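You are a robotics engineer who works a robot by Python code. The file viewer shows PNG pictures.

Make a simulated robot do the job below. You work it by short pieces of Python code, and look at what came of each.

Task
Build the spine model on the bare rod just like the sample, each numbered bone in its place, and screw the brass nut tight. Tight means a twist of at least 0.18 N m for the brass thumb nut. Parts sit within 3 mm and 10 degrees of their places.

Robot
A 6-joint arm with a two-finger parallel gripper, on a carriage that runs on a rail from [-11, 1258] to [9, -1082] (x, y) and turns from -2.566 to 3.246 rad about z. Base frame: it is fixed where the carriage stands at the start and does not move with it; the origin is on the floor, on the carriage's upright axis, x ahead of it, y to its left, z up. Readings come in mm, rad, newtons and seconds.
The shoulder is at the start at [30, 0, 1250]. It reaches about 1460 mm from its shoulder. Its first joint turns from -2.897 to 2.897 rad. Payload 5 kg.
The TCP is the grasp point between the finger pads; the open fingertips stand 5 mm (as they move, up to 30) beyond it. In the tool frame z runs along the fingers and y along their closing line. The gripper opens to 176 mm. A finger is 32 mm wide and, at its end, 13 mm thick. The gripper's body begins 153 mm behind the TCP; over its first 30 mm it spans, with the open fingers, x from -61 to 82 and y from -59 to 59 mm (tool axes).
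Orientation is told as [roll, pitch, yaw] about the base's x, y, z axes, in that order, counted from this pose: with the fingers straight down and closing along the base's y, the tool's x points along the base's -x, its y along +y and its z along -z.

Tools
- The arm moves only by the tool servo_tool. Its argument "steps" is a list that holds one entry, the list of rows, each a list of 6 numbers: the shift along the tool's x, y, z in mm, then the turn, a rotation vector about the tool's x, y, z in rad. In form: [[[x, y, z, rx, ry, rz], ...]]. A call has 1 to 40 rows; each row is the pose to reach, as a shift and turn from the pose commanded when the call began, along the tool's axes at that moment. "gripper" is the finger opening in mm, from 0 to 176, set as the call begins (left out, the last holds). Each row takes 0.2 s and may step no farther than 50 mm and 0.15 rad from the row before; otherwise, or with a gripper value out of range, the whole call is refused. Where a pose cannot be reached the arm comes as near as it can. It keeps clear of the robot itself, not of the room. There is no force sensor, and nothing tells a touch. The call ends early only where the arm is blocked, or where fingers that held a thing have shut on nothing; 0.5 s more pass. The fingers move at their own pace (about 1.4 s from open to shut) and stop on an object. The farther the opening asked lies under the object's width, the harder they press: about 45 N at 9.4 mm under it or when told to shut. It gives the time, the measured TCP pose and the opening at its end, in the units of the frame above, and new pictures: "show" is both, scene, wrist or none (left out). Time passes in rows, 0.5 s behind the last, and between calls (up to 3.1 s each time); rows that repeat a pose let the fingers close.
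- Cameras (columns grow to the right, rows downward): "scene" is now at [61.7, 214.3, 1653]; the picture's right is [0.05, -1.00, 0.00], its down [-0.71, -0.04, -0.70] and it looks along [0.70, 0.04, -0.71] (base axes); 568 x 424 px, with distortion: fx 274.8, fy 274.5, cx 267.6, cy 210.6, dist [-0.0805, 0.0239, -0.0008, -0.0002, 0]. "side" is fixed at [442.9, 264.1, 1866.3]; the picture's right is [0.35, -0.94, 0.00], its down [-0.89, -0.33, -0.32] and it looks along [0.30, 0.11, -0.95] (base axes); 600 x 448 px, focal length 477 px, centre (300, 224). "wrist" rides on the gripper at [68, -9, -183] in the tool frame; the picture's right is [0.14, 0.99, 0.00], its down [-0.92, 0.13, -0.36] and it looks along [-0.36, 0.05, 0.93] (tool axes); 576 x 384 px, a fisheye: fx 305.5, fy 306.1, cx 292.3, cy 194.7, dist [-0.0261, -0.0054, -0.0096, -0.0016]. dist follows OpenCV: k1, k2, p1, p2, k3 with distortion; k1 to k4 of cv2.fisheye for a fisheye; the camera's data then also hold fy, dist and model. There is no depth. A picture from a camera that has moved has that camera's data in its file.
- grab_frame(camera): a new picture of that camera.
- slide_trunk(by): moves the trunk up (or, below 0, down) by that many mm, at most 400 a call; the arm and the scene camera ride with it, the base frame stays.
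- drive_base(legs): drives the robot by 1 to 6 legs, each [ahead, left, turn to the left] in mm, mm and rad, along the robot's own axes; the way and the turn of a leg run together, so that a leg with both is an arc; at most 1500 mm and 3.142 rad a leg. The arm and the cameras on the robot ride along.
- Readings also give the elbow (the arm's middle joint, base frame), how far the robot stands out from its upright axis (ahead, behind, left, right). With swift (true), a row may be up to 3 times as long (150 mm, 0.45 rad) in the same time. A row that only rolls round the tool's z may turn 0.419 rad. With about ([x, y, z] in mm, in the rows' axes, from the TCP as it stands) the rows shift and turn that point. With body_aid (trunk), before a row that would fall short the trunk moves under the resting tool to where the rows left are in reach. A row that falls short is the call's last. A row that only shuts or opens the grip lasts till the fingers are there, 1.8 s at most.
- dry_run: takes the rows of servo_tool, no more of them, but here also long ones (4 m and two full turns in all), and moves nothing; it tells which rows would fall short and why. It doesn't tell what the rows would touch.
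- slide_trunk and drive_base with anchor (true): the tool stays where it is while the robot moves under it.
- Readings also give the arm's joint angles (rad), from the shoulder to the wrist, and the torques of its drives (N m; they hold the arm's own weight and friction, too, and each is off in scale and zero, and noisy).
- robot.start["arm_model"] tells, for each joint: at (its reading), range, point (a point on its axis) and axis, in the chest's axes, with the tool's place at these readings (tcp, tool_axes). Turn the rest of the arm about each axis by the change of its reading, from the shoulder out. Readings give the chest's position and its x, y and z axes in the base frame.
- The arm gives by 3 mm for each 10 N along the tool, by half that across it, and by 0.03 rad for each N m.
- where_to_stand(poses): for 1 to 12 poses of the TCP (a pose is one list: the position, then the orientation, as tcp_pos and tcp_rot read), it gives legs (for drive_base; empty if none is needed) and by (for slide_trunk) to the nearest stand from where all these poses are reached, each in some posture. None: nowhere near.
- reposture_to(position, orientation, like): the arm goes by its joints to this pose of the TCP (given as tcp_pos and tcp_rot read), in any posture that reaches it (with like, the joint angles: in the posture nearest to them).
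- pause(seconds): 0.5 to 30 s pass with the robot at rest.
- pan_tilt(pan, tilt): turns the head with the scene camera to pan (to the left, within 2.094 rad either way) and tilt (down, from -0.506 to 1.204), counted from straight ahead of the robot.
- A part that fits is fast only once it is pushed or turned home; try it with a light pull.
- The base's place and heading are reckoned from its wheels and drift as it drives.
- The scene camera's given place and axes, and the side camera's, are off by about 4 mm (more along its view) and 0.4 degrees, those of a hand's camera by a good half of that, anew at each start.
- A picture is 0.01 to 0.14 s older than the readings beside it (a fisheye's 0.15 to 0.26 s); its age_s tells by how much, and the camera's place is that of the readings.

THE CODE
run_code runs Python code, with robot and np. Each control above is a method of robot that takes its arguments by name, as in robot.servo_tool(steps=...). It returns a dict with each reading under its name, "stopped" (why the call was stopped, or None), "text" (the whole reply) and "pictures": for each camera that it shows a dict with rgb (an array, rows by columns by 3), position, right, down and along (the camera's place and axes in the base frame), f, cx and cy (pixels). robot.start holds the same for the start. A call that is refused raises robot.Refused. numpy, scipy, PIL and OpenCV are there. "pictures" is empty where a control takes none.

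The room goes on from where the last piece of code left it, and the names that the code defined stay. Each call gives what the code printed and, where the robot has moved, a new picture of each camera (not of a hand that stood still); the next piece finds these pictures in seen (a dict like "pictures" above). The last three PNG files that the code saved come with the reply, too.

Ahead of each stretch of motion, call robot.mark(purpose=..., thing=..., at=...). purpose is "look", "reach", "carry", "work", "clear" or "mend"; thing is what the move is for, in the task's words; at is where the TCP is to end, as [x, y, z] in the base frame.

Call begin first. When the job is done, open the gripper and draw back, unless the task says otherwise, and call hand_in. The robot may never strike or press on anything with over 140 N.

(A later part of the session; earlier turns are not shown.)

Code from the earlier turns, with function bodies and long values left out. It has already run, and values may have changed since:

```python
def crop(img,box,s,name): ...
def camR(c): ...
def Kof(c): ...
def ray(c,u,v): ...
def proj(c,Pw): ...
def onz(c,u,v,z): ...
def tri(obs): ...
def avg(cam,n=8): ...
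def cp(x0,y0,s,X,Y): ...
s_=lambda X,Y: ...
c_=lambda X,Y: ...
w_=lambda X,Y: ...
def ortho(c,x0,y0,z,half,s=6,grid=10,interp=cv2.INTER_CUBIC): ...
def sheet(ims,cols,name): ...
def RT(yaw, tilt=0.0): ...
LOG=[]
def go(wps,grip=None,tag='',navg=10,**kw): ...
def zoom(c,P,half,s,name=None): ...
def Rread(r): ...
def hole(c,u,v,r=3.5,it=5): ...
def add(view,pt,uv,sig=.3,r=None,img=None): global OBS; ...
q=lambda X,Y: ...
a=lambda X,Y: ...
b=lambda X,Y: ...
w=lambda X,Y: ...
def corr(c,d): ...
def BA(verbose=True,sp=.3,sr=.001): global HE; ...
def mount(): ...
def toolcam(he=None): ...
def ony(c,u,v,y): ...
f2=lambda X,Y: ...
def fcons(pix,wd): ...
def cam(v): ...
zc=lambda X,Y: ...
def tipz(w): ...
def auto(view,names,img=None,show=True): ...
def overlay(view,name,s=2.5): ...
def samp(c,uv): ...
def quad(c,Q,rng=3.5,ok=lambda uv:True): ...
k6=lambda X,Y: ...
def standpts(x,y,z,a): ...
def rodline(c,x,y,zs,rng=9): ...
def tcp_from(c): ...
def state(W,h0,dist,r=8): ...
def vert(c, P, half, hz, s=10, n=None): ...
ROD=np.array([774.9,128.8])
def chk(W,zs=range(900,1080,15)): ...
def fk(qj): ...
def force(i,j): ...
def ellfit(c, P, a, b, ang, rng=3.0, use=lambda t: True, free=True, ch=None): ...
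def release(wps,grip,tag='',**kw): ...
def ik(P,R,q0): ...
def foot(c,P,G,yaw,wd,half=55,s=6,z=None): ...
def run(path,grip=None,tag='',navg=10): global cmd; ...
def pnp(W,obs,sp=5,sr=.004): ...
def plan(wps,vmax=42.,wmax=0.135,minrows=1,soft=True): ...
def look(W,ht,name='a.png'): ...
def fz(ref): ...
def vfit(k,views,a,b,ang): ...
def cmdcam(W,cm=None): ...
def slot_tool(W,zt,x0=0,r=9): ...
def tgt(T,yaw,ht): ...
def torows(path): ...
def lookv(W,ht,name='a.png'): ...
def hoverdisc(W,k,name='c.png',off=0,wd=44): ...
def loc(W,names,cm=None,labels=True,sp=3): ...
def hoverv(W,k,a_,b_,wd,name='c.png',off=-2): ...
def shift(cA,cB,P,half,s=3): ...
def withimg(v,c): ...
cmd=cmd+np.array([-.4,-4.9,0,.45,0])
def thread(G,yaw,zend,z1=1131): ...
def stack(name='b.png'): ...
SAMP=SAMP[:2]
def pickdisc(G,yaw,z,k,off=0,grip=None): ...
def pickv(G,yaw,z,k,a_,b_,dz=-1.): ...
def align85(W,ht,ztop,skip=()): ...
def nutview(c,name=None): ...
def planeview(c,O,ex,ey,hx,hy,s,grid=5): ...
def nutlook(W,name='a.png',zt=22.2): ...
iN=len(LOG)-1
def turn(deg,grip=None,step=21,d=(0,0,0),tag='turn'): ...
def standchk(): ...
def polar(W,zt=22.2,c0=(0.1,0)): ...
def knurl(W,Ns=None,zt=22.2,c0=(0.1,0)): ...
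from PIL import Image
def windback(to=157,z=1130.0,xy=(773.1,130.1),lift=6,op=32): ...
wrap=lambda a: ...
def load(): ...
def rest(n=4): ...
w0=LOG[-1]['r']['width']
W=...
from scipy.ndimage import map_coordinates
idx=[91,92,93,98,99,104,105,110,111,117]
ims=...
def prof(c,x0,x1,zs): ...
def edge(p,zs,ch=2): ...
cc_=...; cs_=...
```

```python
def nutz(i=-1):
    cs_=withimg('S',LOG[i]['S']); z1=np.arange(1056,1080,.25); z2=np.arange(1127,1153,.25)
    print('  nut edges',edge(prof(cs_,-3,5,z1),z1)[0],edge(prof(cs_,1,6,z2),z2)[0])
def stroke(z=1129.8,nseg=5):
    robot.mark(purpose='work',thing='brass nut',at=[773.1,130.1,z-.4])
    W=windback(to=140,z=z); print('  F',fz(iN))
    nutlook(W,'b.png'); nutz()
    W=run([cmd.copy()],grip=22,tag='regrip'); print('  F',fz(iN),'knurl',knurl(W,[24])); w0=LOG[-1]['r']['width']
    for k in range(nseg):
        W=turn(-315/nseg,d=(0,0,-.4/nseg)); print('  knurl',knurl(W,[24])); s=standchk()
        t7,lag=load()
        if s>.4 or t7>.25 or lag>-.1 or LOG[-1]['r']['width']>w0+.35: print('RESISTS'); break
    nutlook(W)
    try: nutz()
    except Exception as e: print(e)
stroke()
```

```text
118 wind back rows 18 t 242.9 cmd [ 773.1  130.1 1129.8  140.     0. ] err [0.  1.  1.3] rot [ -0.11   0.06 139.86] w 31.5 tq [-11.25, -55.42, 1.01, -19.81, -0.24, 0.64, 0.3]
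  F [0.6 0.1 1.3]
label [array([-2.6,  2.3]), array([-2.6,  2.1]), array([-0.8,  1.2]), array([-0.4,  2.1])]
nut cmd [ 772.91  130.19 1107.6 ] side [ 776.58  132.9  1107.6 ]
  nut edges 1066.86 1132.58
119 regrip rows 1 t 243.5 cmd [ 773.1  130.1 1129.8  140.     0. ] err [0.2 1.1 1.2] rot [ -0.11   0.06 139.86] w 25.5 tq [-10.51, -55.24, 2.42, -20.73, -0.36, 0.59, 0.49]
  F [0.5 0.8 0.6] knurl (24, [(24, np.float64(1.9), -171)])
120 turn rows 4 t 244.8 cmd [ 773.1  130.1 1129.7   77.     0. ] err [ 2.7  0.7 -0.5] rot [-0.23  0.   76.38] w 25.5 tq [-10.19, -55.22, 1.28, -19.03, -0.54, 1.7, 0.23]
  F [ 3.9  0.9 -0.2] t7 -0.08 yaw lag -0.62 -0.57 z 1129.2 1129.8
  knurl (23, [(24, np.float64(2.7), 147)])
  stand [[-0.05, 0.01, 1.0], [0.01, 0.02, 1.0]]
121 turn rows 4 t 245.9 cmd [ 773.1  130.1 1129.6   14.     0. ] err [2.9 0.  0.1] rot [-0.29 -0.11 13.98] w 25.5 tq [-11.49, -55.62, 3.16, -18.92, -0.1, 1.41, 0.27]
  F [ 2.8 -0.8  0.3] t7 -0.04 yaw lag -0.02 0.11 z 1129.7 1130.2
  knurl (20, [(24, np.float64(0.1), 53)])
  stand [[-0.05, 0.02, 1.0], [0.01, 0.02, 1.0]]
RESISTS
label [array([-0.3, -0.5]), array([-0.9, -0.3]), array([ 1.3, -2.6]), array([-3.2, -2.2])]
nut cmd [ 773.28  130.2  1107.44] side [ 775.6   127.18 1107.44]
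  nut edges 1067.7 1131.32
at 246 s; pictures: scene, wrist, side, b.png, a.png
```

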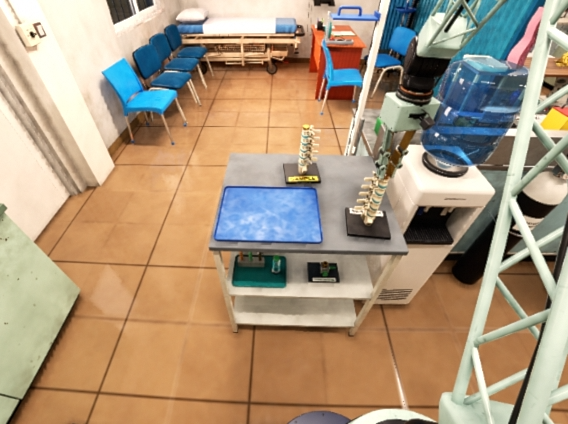

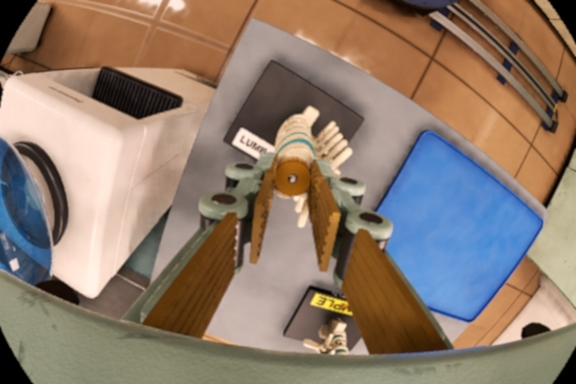

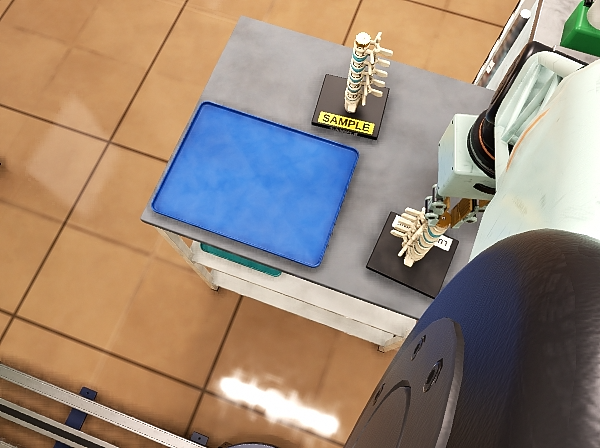

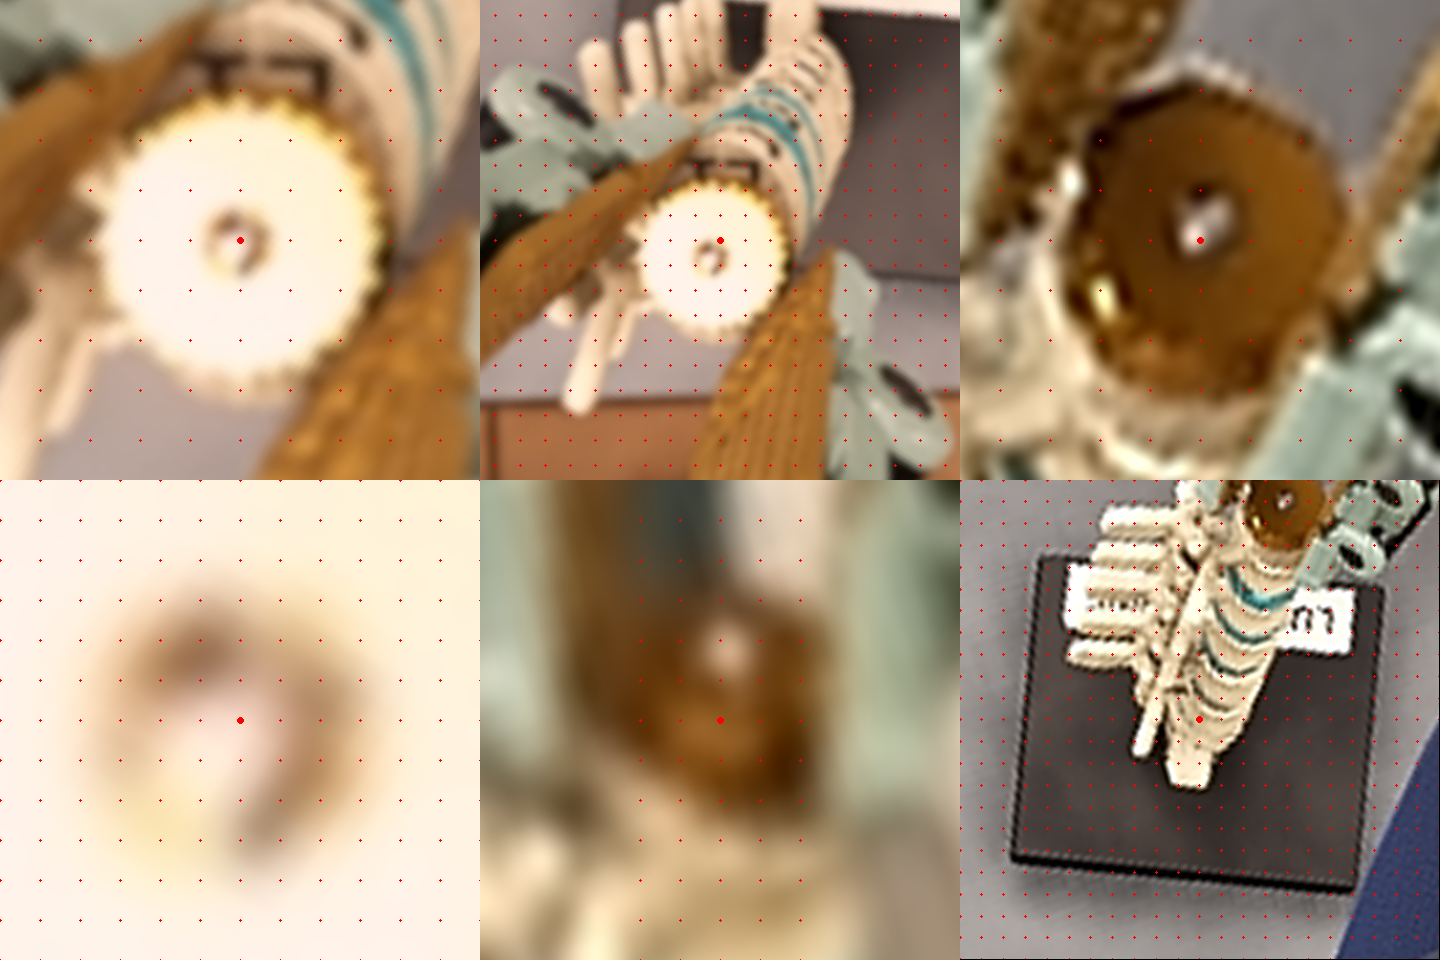

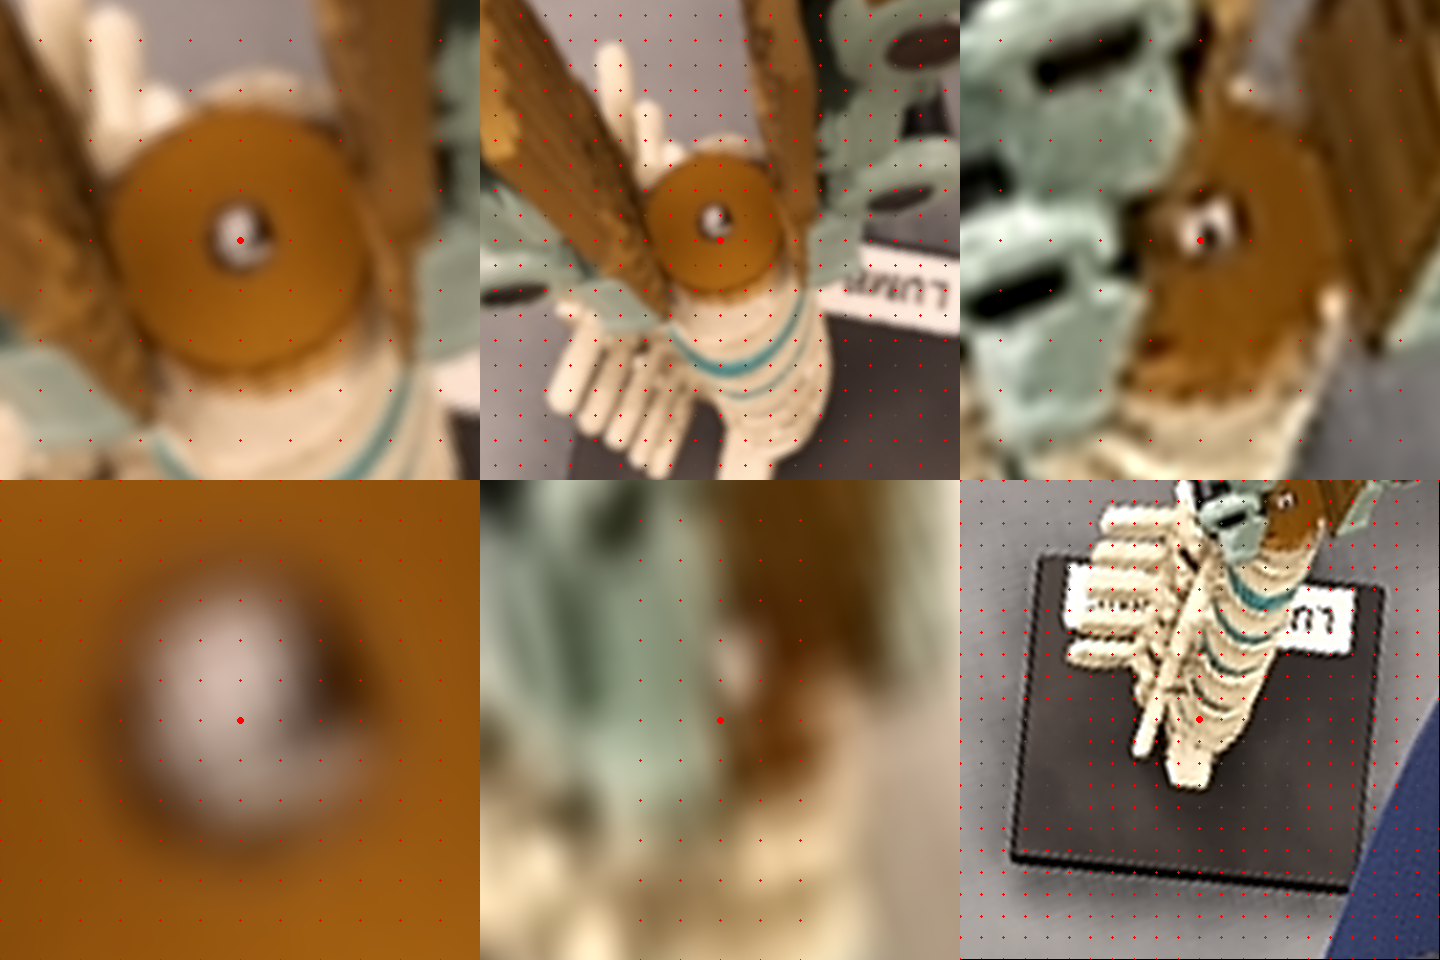

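```python
for k in range(3):
    W=turn(-63,step=13,d=(0,0,-.08)); print('  knurl',knurl(W,[24])); s=standchk()
    t7,lag=load()
    if s>.4 or t7>.25 or lag>.1 or LOG[-1]['r']['width']>25.85: print('RESISTS'); break
nutlook(W)
try: nutz()
except Exception as e: print(e)
```

```text
122 turn rows 6 t 247.5 cmd [ 773.1  130.1 1129.6  -49.     0. ] err [ 1.7 -0.1  0.2] rot [  0.23   0.06 -49.05] w 26.7 tq [-10.01, -56.69, 1.55, -22.37, -0.81, 0.51, 0.44]
  F [ 0.5  2.5 -2.3] t7 0.13 yaw lag -0.05 0.04 z 1129.8 1130.8
  knurl (26, [(24, np.float64(0.4), 175)])
  stand [[-0.0, 0.0, 1.0], [0.04, -0.11, 0.99]]
RESISTS
label [array([ 0.5, -2.9]), array([-0.5,  0.3]), array([-4.1, -1.3]), array([-0.8, -4.5])]
nut cmd [ 773.27  129.98 1107.36] side [ 777.67  133.05 1107.36]
  nut edges 1066.64 1132.55
at 247 s; pictures: scene, wrist, side, a.png
```

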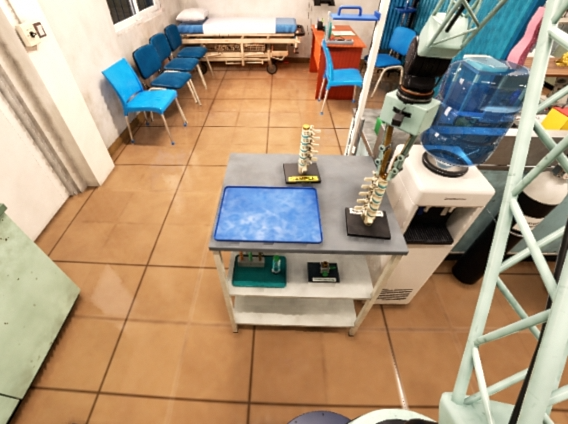

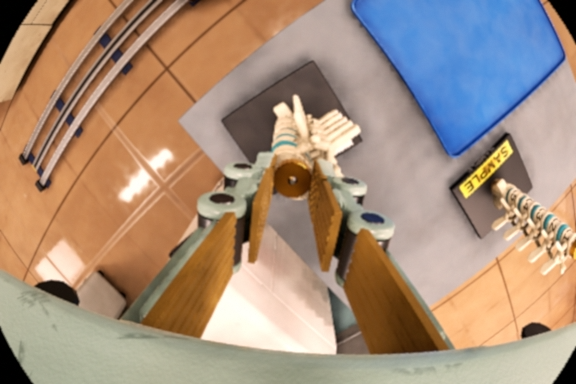

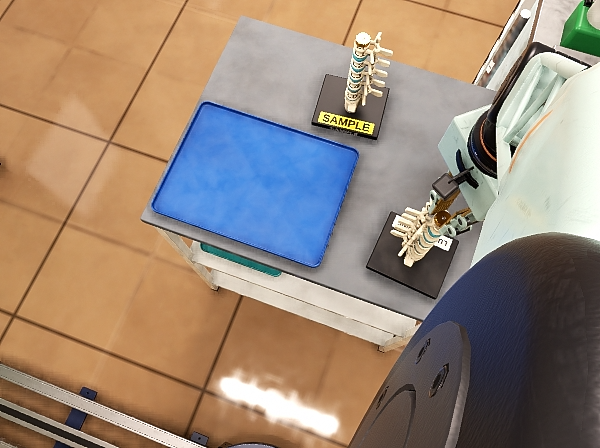

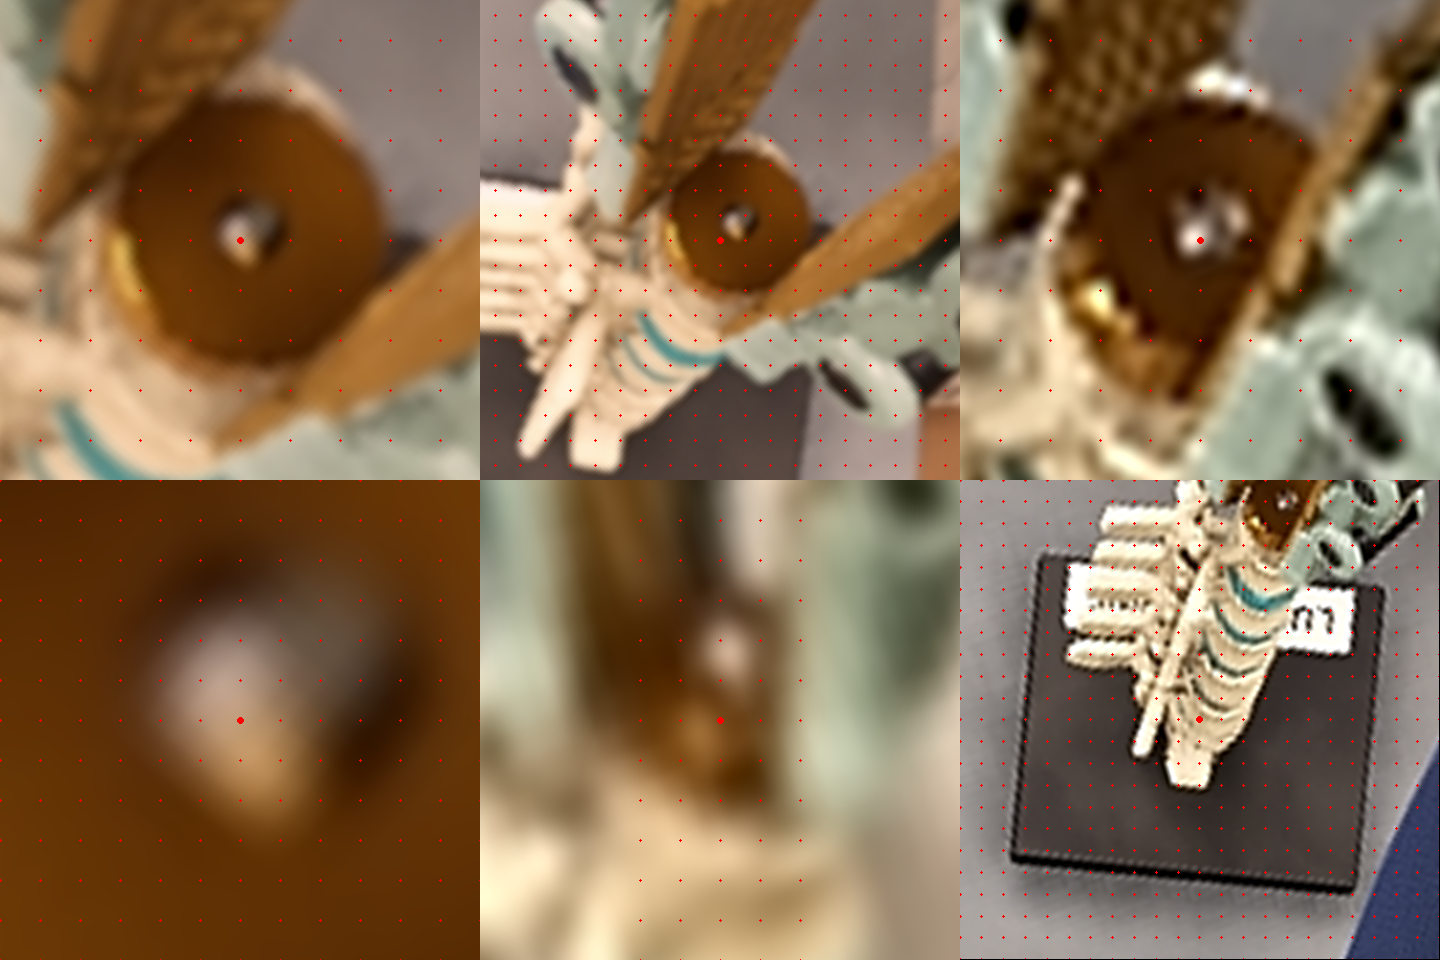

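```python
R122=rest(5)
t7all=[L['r']['joint torques'][6] for L in LOG[:122]]
print(np.mean(t7all),np.std(t7all), np.mean(t7all[93:]),np.std(t7all[93:]))
print([(i,round(wrap(np.degrees(L['r']['tcp_rot'][2])-L['cmd'][3]),2)) for i,L in enumerate(LOG) if i>70])
```

```text
t 250.0 t7 [0.61 0.5  0.56 0.46 0.34] mean [ -9.48 -56.6    2.02 -21.71  -0.94   0.63   0.49] lag [np.float64(-0.05), np.float64(-0.05), np.float64(-0.22), np.float64(-0.22), np.float64(-0.22)] j7 [0.684, 0.684, 0.684, 0.686, 0.686] w 26.7 [774.8, 130.0, 1129.8]
0.30040983606557375 0.12123272255462184 0.2896551724137931 0.13732626035682674
[(71, np.float64(-0.08)), (72, np.float64(0.06)), (73, np.float64(-0.14)), (74, np.float64(-0.14)), (75, np.float64(-0.27)), (76, np.float64(-0.27)), (77, np.float64(-0.27)), (78, np.float64(-0.51)), (79, np.float64(0.08)), (80, np.float64(-0.22)), (81, np.float64(-0.22)), (82, np.float64(-0.01)), (83, np.float64(-0.01)), (84, np.float64(-0.07)), (85, np.float64(-0.32)), (86, np.float64(-0.32)), (87, np.float64(-0.32)), (88, np.float64(-0.32)), (89, np.float64(-0.18)), (90, np.float64(-0.18)), (91, np.float64(-0.18)), (92, np.float64(-0.18)), (93, np.float64(-0.18)), (94, np.float64(0.03)), (95, np.float64(-0.18)), (96, np.float64(0.02)), (97, np.float64(0.02)), (98, np.float64(-0.33)), (99, np.float64(-0.01)), (100, np.float64(0.11)), (101, np.float64(-0.58)), (102, np.float64(-0.43)), (103, np.float64(-0.33)), (104, np.float64(-0.53)), (105, np.float64(-0.07)), (106, np.float64(-0.07)), (107, np.float64(-0.49)), (108, np.float64(-0.28)), (109, np.float64(-0.48)), (110, np.float64(-0.33)), (111, np.float64(0.09)), (112, np.float64(-0.14)), (113, np.float64(-0.85)), (114, np.float64(-0.54)), (115, np.float64(-0.62)), (116, np.float64(-0.7)), (117, np.float64(-0.44)),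 (118, np.float64(-0.14)), (119, np.float64(-0.14)), (120, np.float64(-0.62)), (121, np.float64(-0.02)), (122, np.float64(-0.05))]
at 250 s; pictures: scene, wrist, side
```

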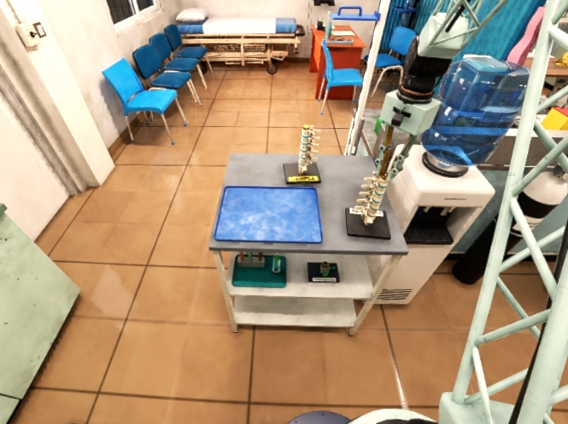

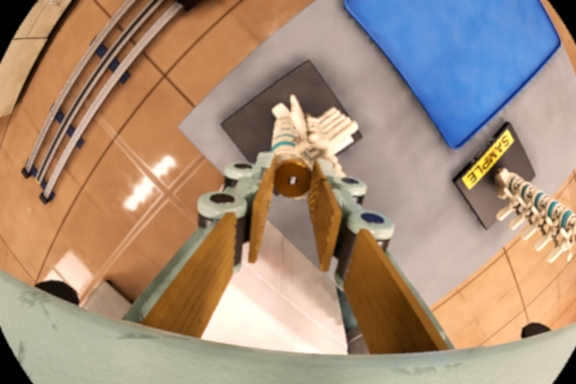

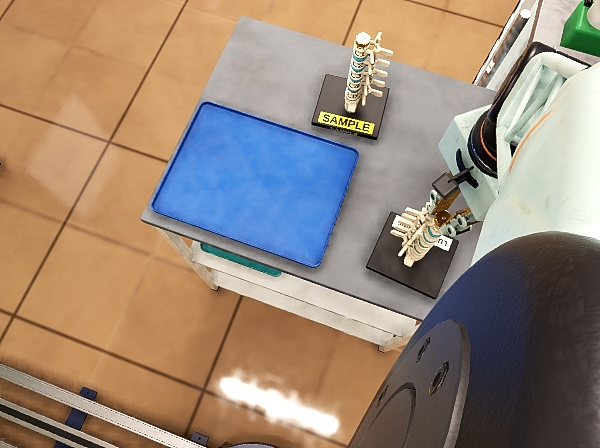

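```python
robot.mark(purpose='work',thing='brass nut',at=[773.1,129.8,1129.6])
S122=avg('side',16); W122=avg('wrist',16)
c0=cmd.copy()
path=[c0+np.array([0,-.3*t,0,-14*a,0]) for t,a in zip([.3,.6,1,1,1],[.03,.25,.55,.85,1])]
W=run(path,grip=19,tag='tighten'); print('  F',fz(iN),load()); standchk()
R123=rest(3)
S123=avg('side',16); W123=avg('wrist',16)
print(knurl(W122,[24]),knurl(W123,[24]))
nutlook(W123); nutz()
```

```text
123 tighten rows 5 t 251.4 cmd [ 773.1  129.8 1129.6  -63.     0. ] err [1.8 0.4 0.2] rot [  0.23   0.06 -62.91] w 26.7 tq [-11.0, -55.39, 1.87, -20.82, -0.19, 0.55, 0.44]
  F [0.2 0.1 0.4] (0.14, np.float64(0.08923409463560006))
  stand [[-0.0, -0.0, 1.0], [0.04, -0.1, 0.99]]
t 252.9 t7 [0.47 0.45 0.45] mean [-11.28 -55.18   2.35 -20.9   -0.17   0.49   0.46] lag [np.float64(0.09), np.float64(-0.08), np.float64(-0.08)] j7 [0.929, 0.929, 0.929] w 26.7 [774.9, 130.2, 1129.8]
(26, [(24, np.float64(0.5), -122)]) (20, [(24, np.float64(0.5), 89)])
label [array([-1.7, -0.4]), array([-4.7,  0.6]), array([1.1, 2.9]), array([-1. ,  2.2])]
nut cmd [ 773.24  129.64 1107.36] side [ 784.2   127.94 1107.36]
  nut edges 1065.94 1136.19
at 253 s; pictures: scene, wrist, side, a.png
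```

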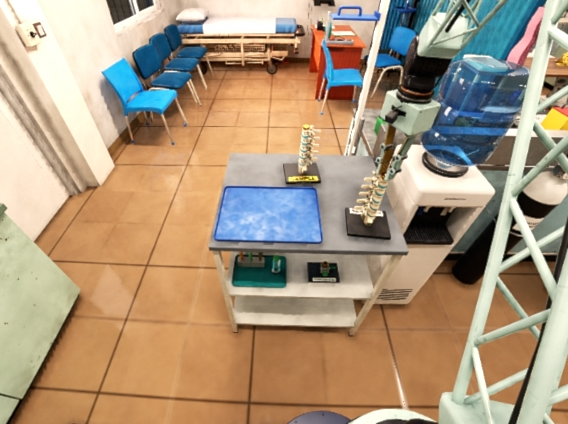

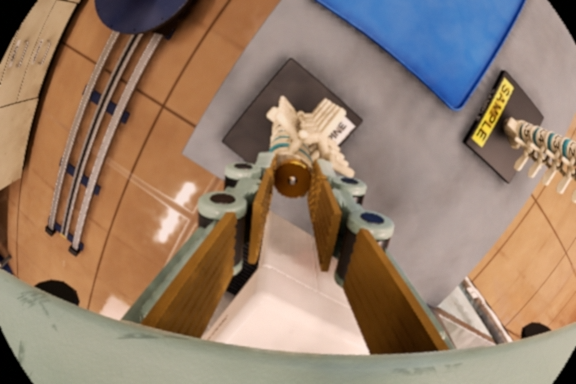

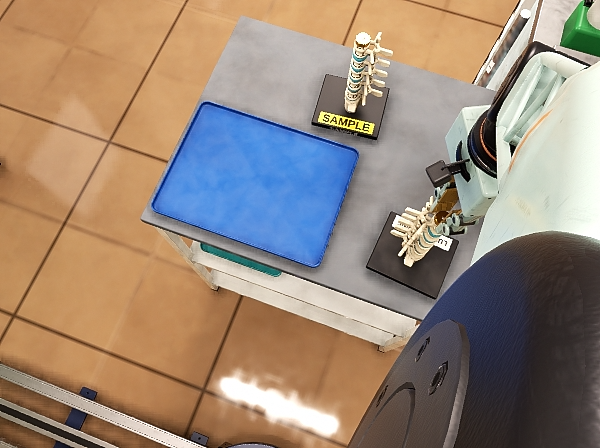

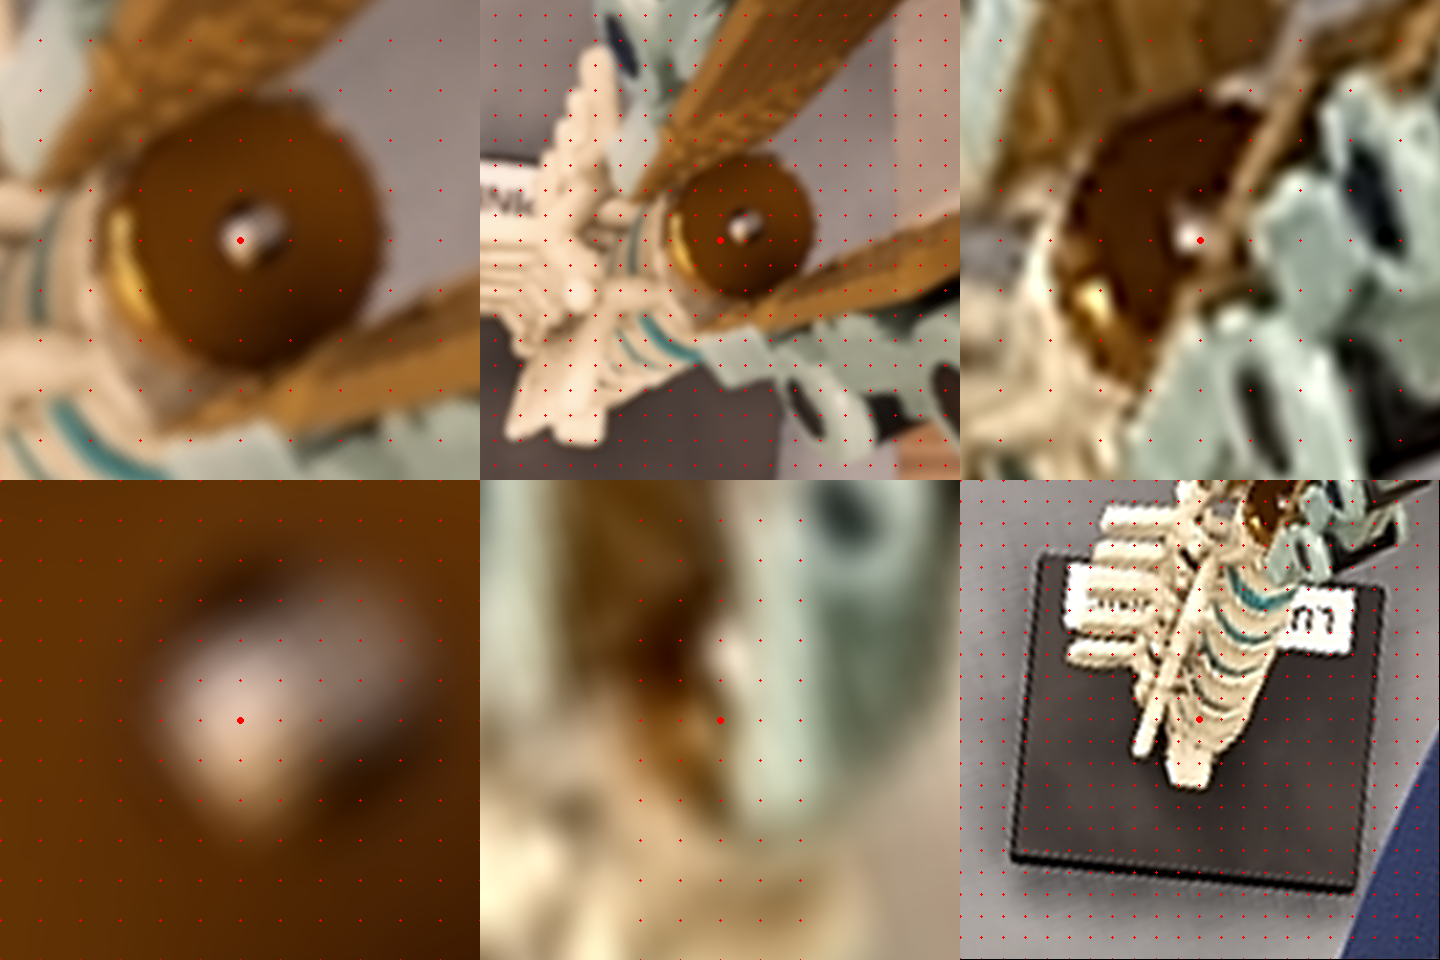

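```python
def tighten(deg,grip=None,n=3):
    c0=cmd.copy(); m=int(np.ceil(deg/7))+1; w=np.ones(m); w[0]=.6; w[-1]=.5; s=np.cumsum(w)/w.sum()
    W=run([c0+np.array([0,0,0,-deg*a,0]) for a in s],grip=grip,tag='tighten'); print('  F',fz(iN),load()); standchk()
    R_=rest(n); LOG[-1]['rest']=R_; LOG[-1]['Wr']=avg('wrist',16); LOG[-1]['Sr']=avg('side',16)
    print(knurl(LOG[-1]['Wr'],[24])); nutlook(LOG[-1]['Wr'])
tighten(24)
```

```text
124 tighten rows 5 t 254.3 cmd [ 773.1  129.8 1129.6  -87.     0. ] err [2.  1.  0.2] rot [ -0.11   0.11 -86.52] w 25.0 tq [-11.57, -56.45, 2.37, -20.58, -0.03, 0.77, 0.46]
  F [ 0.8 -0.7 -0.6] (0.16000000000000003, np.float64(0.48337293524571123))
  stand [[-0.0, -0.0, 1.0], [0.06, -0.11, 0.99]]
t 255.8 t7 [0.59 0.38 0.54] mean [-11.24 -55.34   2.37 -20.69   0.06   0.87   0.5 ] lag [np.float64(0.31), np.float64(0.2), np.float64(0.03)] j7 [1.344, 1.344, 1.346] w 25.0 [775.1, 130.8, 1129.8]
(27, [(24, np.float64(0.6), -97)])
label [array([-0.9, -0.5]), array([-1. , -0.6]), array([-1.7,  0.3]), array([-1.1,  0.3])]
nut cmd [ 773.16  129.6  1107.36] side [ 784.28  129.63 1107.36]
at 256 s; pictures: scene, wrist, side, a.png
```

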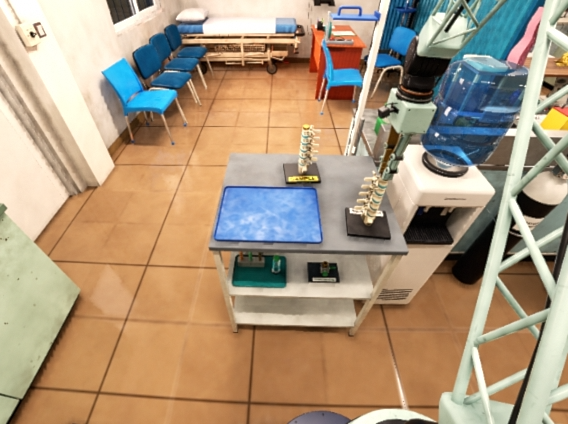

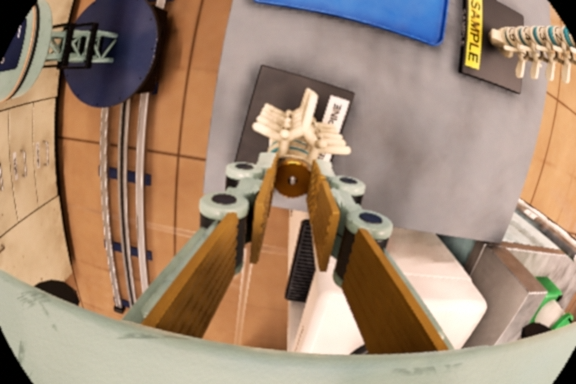

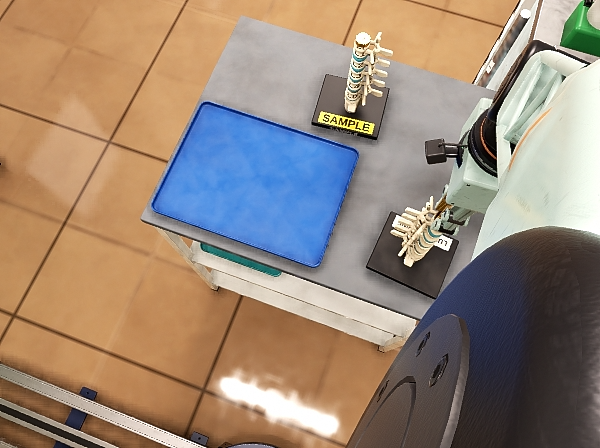

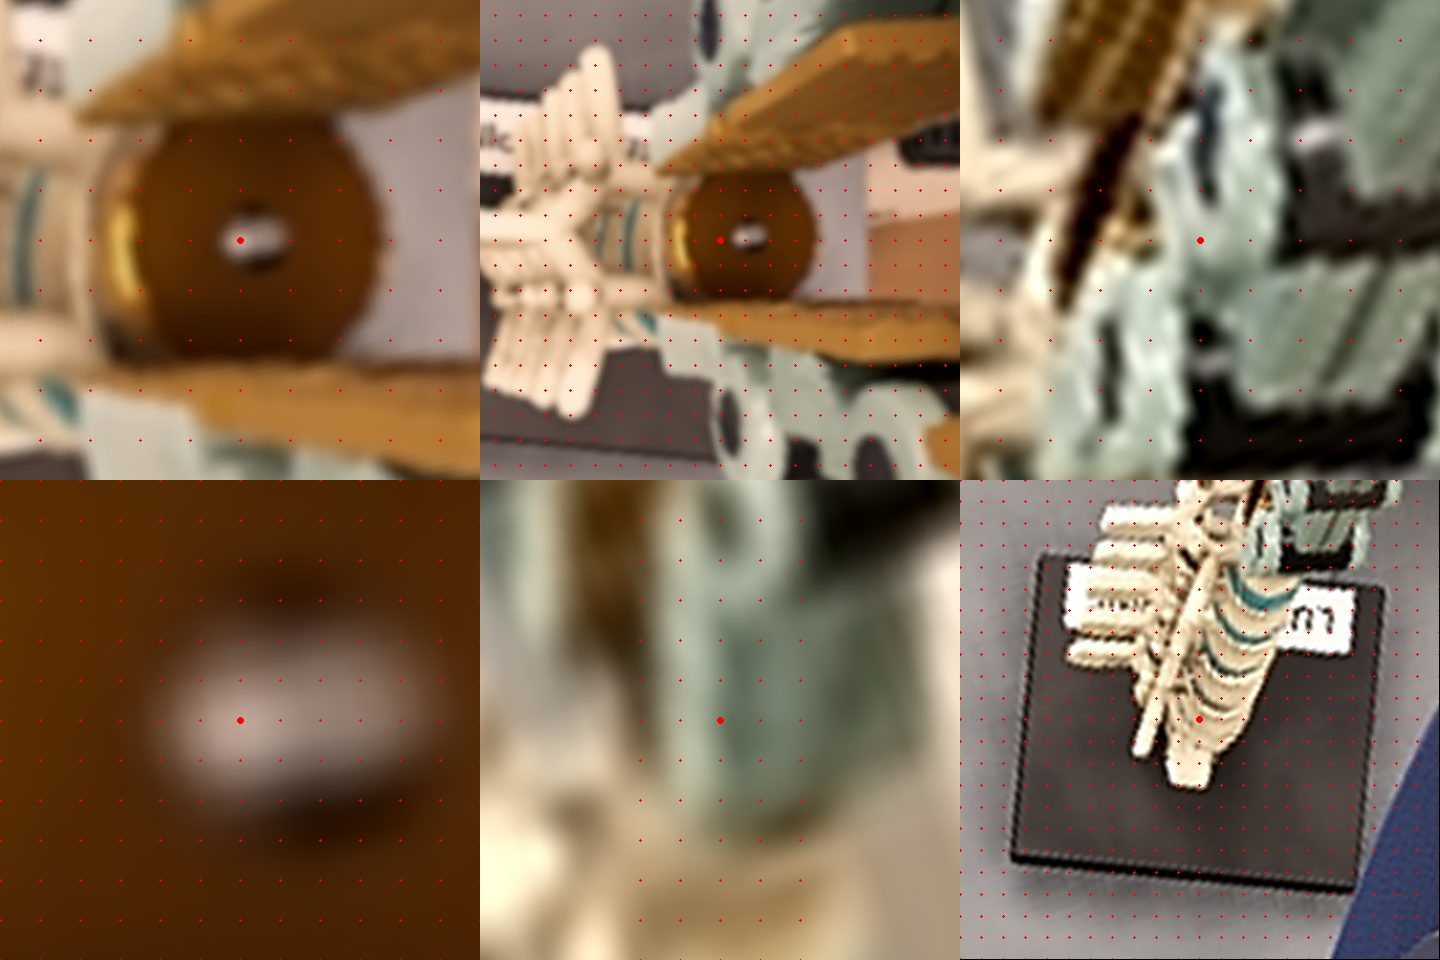

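```python
tighten(9,n=4)
```

```text
125 tighten rows 3 t 256.7 cmd [ 773.1  129.8 1129.6  -96.     0. ] err [2.1 1.  0.2] rot [ -0.06   0.17 -95.57] w 25.0 tq [-11.55, -55.73, 1.87, -21.35, 0.11, 0.78, 0.49]
  F [ 0.7 -1.2 -1. ] (0.19, np.float64(0.43063977217869365))
  stand [[-0.01, -0.0, 1.0], [0.13, -0.1, 0.99]]
t 258.7 t7 [0.67 0.69 0.63 0.43] mean [-11.38 -55.39   1.92 -20.6   -0.04   0.53   0.6 ] lag [np.float64(0.37), np.float64(0.26), np.float64(0.14), np.float64(0.14)] j7 [1.499, 1.499, 1.501, 1.501] w 25.0 [775.2, 130.8, 1129.8]
(26, [(24, np.float64(0.4), -180)])
label [array([-1. , -0.6]), array([-2.3, -0.5]), array([2.4, 0.1]), array([-1.1,  0.5])]
nut cmd [ 773.13  129.6  1107.36] side [ 775.17  124.29 1107.36]
at 259 s; pictures: scene, wrist, side, a.png
```

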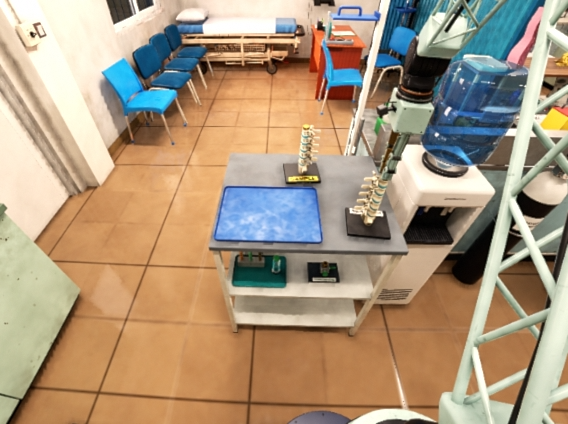

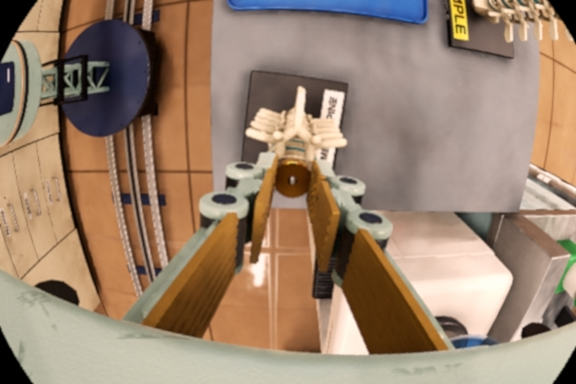

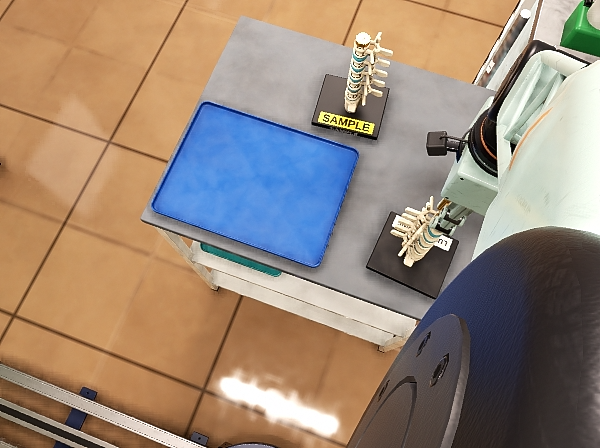

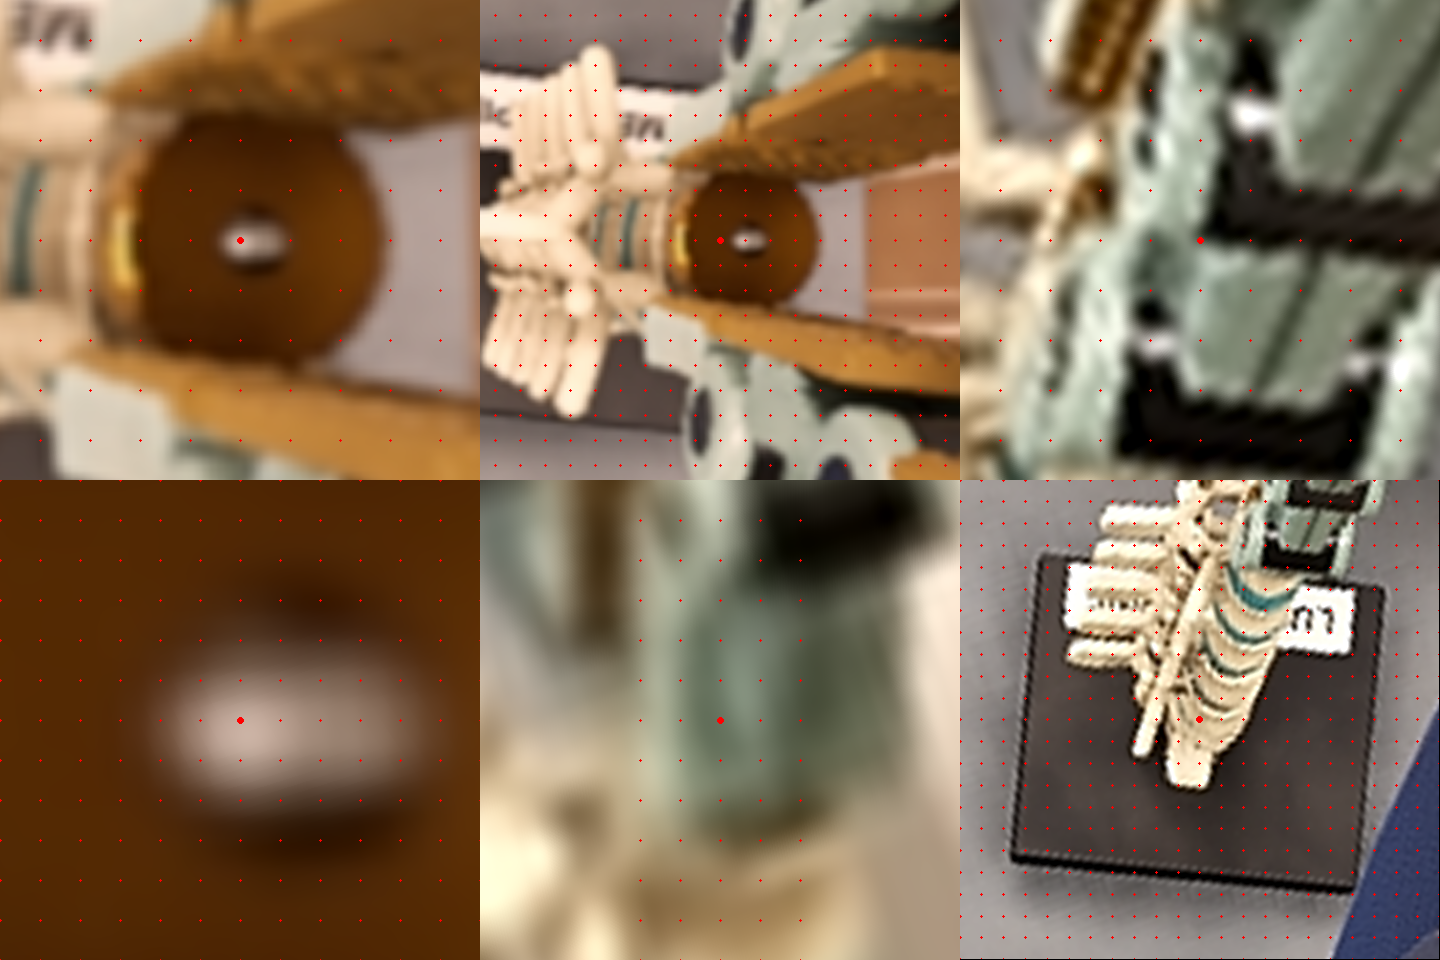

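```python
tighten(12,n=4)
```

```text
126 tighten rows 3 t 260.1 cmd [ 773.1  129.8 1129.6 -108.     0. ] err [2.1 1.  0.2] rot [   0.      0.11 -107.66] w 25.0 tq [-10.69, -59.61, 2.1, -21.26, 0.05, 1.64, 0.29]
  F [ 3.3 -1.2 -6. ] (-0.010000000000000009, np.float64(0.3412302949183186))
  stand [[0.0, -0.0, 1.0], [0.1, -0.1, 0.99]]
t 262.1 t7 [0.62 0.65 0.42 0.27] mean [-11.18 -59.48   1.72 -20.53  -0.1    1.38   0.49] lag [np.float64(0.23), np.float64(0.23), np.float64(0.17), np.float64(0.17)] j7 [1.707, 1.707, 1.709, 1.709] w 25.0 [775.2, 130.7, 1129.8]
(27, [(24, np.float64(0.2), -169)])
label [array([-1.5, -1.3]), array([-2.4, -0.2]), array([-0.9,  3.7]), array([-2.3, -2.3])]
nut cmd [ 773.09  129.59 1107.36] side [ 776.94  127.32 1107.36]
at 262 s; pictures: scene, wrist, side, a.png
```

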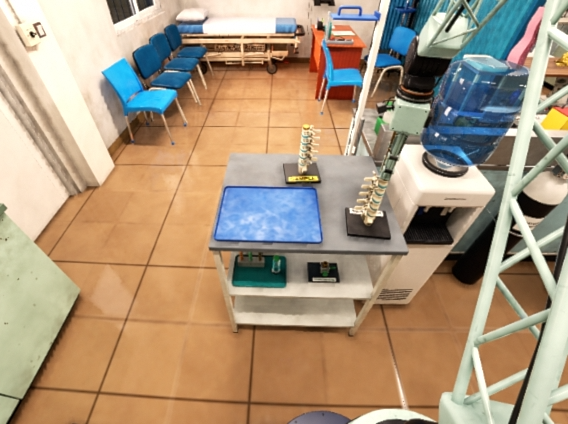

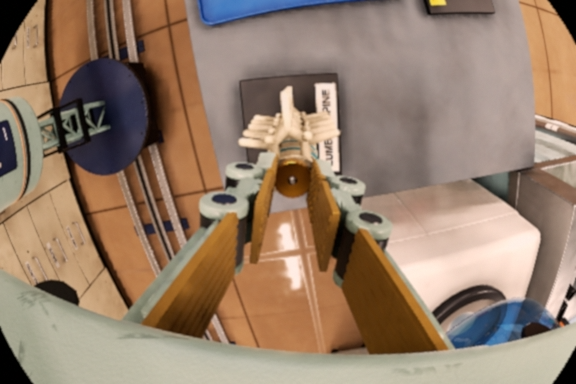

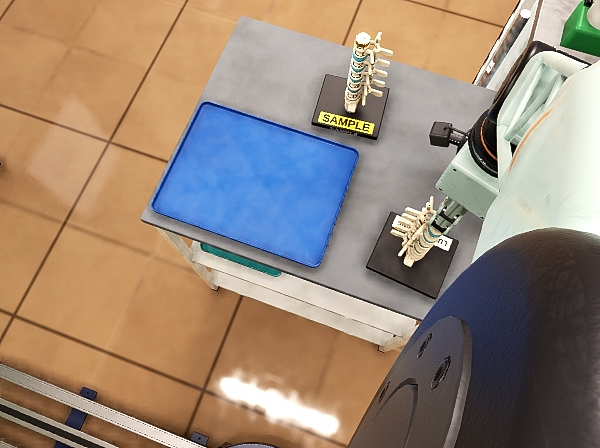

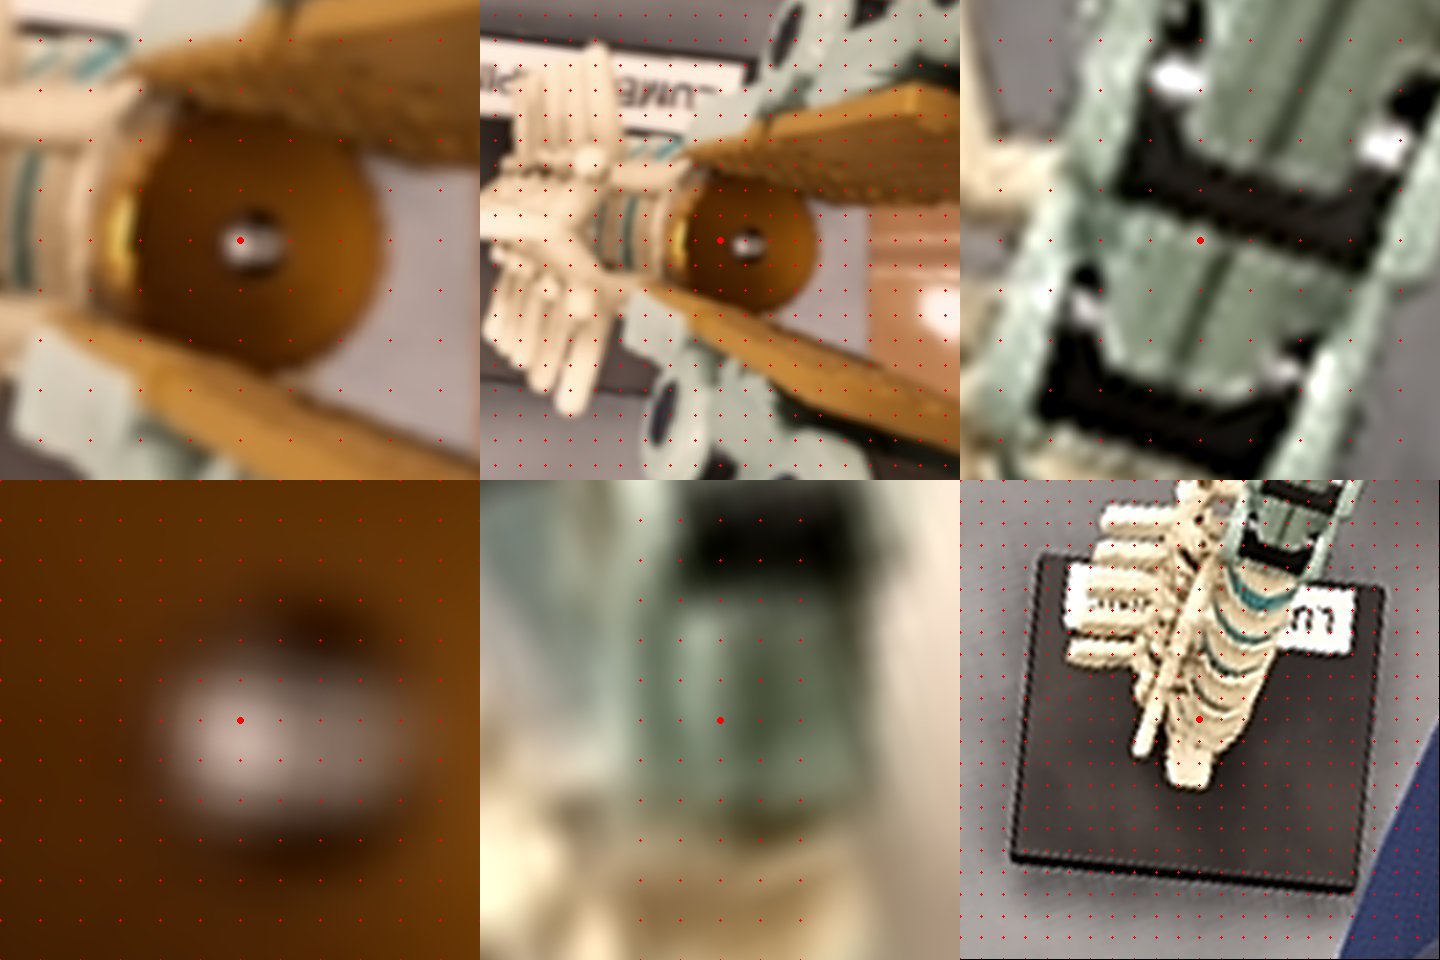

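```python
rows=[]
for i in range(1,94):
    a,b=LOG[i-1],LOG[i]
    dj=b['r']['joint angles'][6]-a['r']['joint angles'][6]
    if len(b['cmd'])>4 and abs(b['cmd'][4])>1: continue
    rows.append((i,dj,b['r']['joint torques'][6],wrap(np.degrees(b['r']['tcp_rot'][2])-b['cmd'][3]),b['r']['joint angles'][6]))
rows=np.array(rows)
for nm,m in (('cw',rows[:,1]>.05),('ccw',rows[:,1]<-.05),('none',abs(rows[:,1])<=.05)):
    m=m&(abs(rows[:,3])<2); print(nm,m.sum(),'t7',rows[m,2].mean().round(3),rows[m,2].std().round(3),'lag',rows[m,3].mean().round(3),rows[m,3].std().round(3))
# slip of the nut in the fingers, from the knurls in the rest pictures
ims=[]
for Wk in (W122,W123,LOG[124]['Wr'],LOG[125]['Wr'],LOG[126]['Wr']):
    P_=polar(Wk,23.5,(0.1,0)).astype(float); P_=np.clip((P_/255)**.6*255,0,255).astype(np.uint8)
    ims.append(Image.fromarray(P_).resize((1440,160),Image.BICUBIC))
sheet(ims,1,'a.png')
```

```text
cw 15 t7 0.305 0.105 lag 0.006 0.228
ccw 11 t7 0.297 0.105 lag -0.121 0.202
none 54 t7 0.302 0.101 lag -0.113 0.162
at 262 s; pictures: a.png
```

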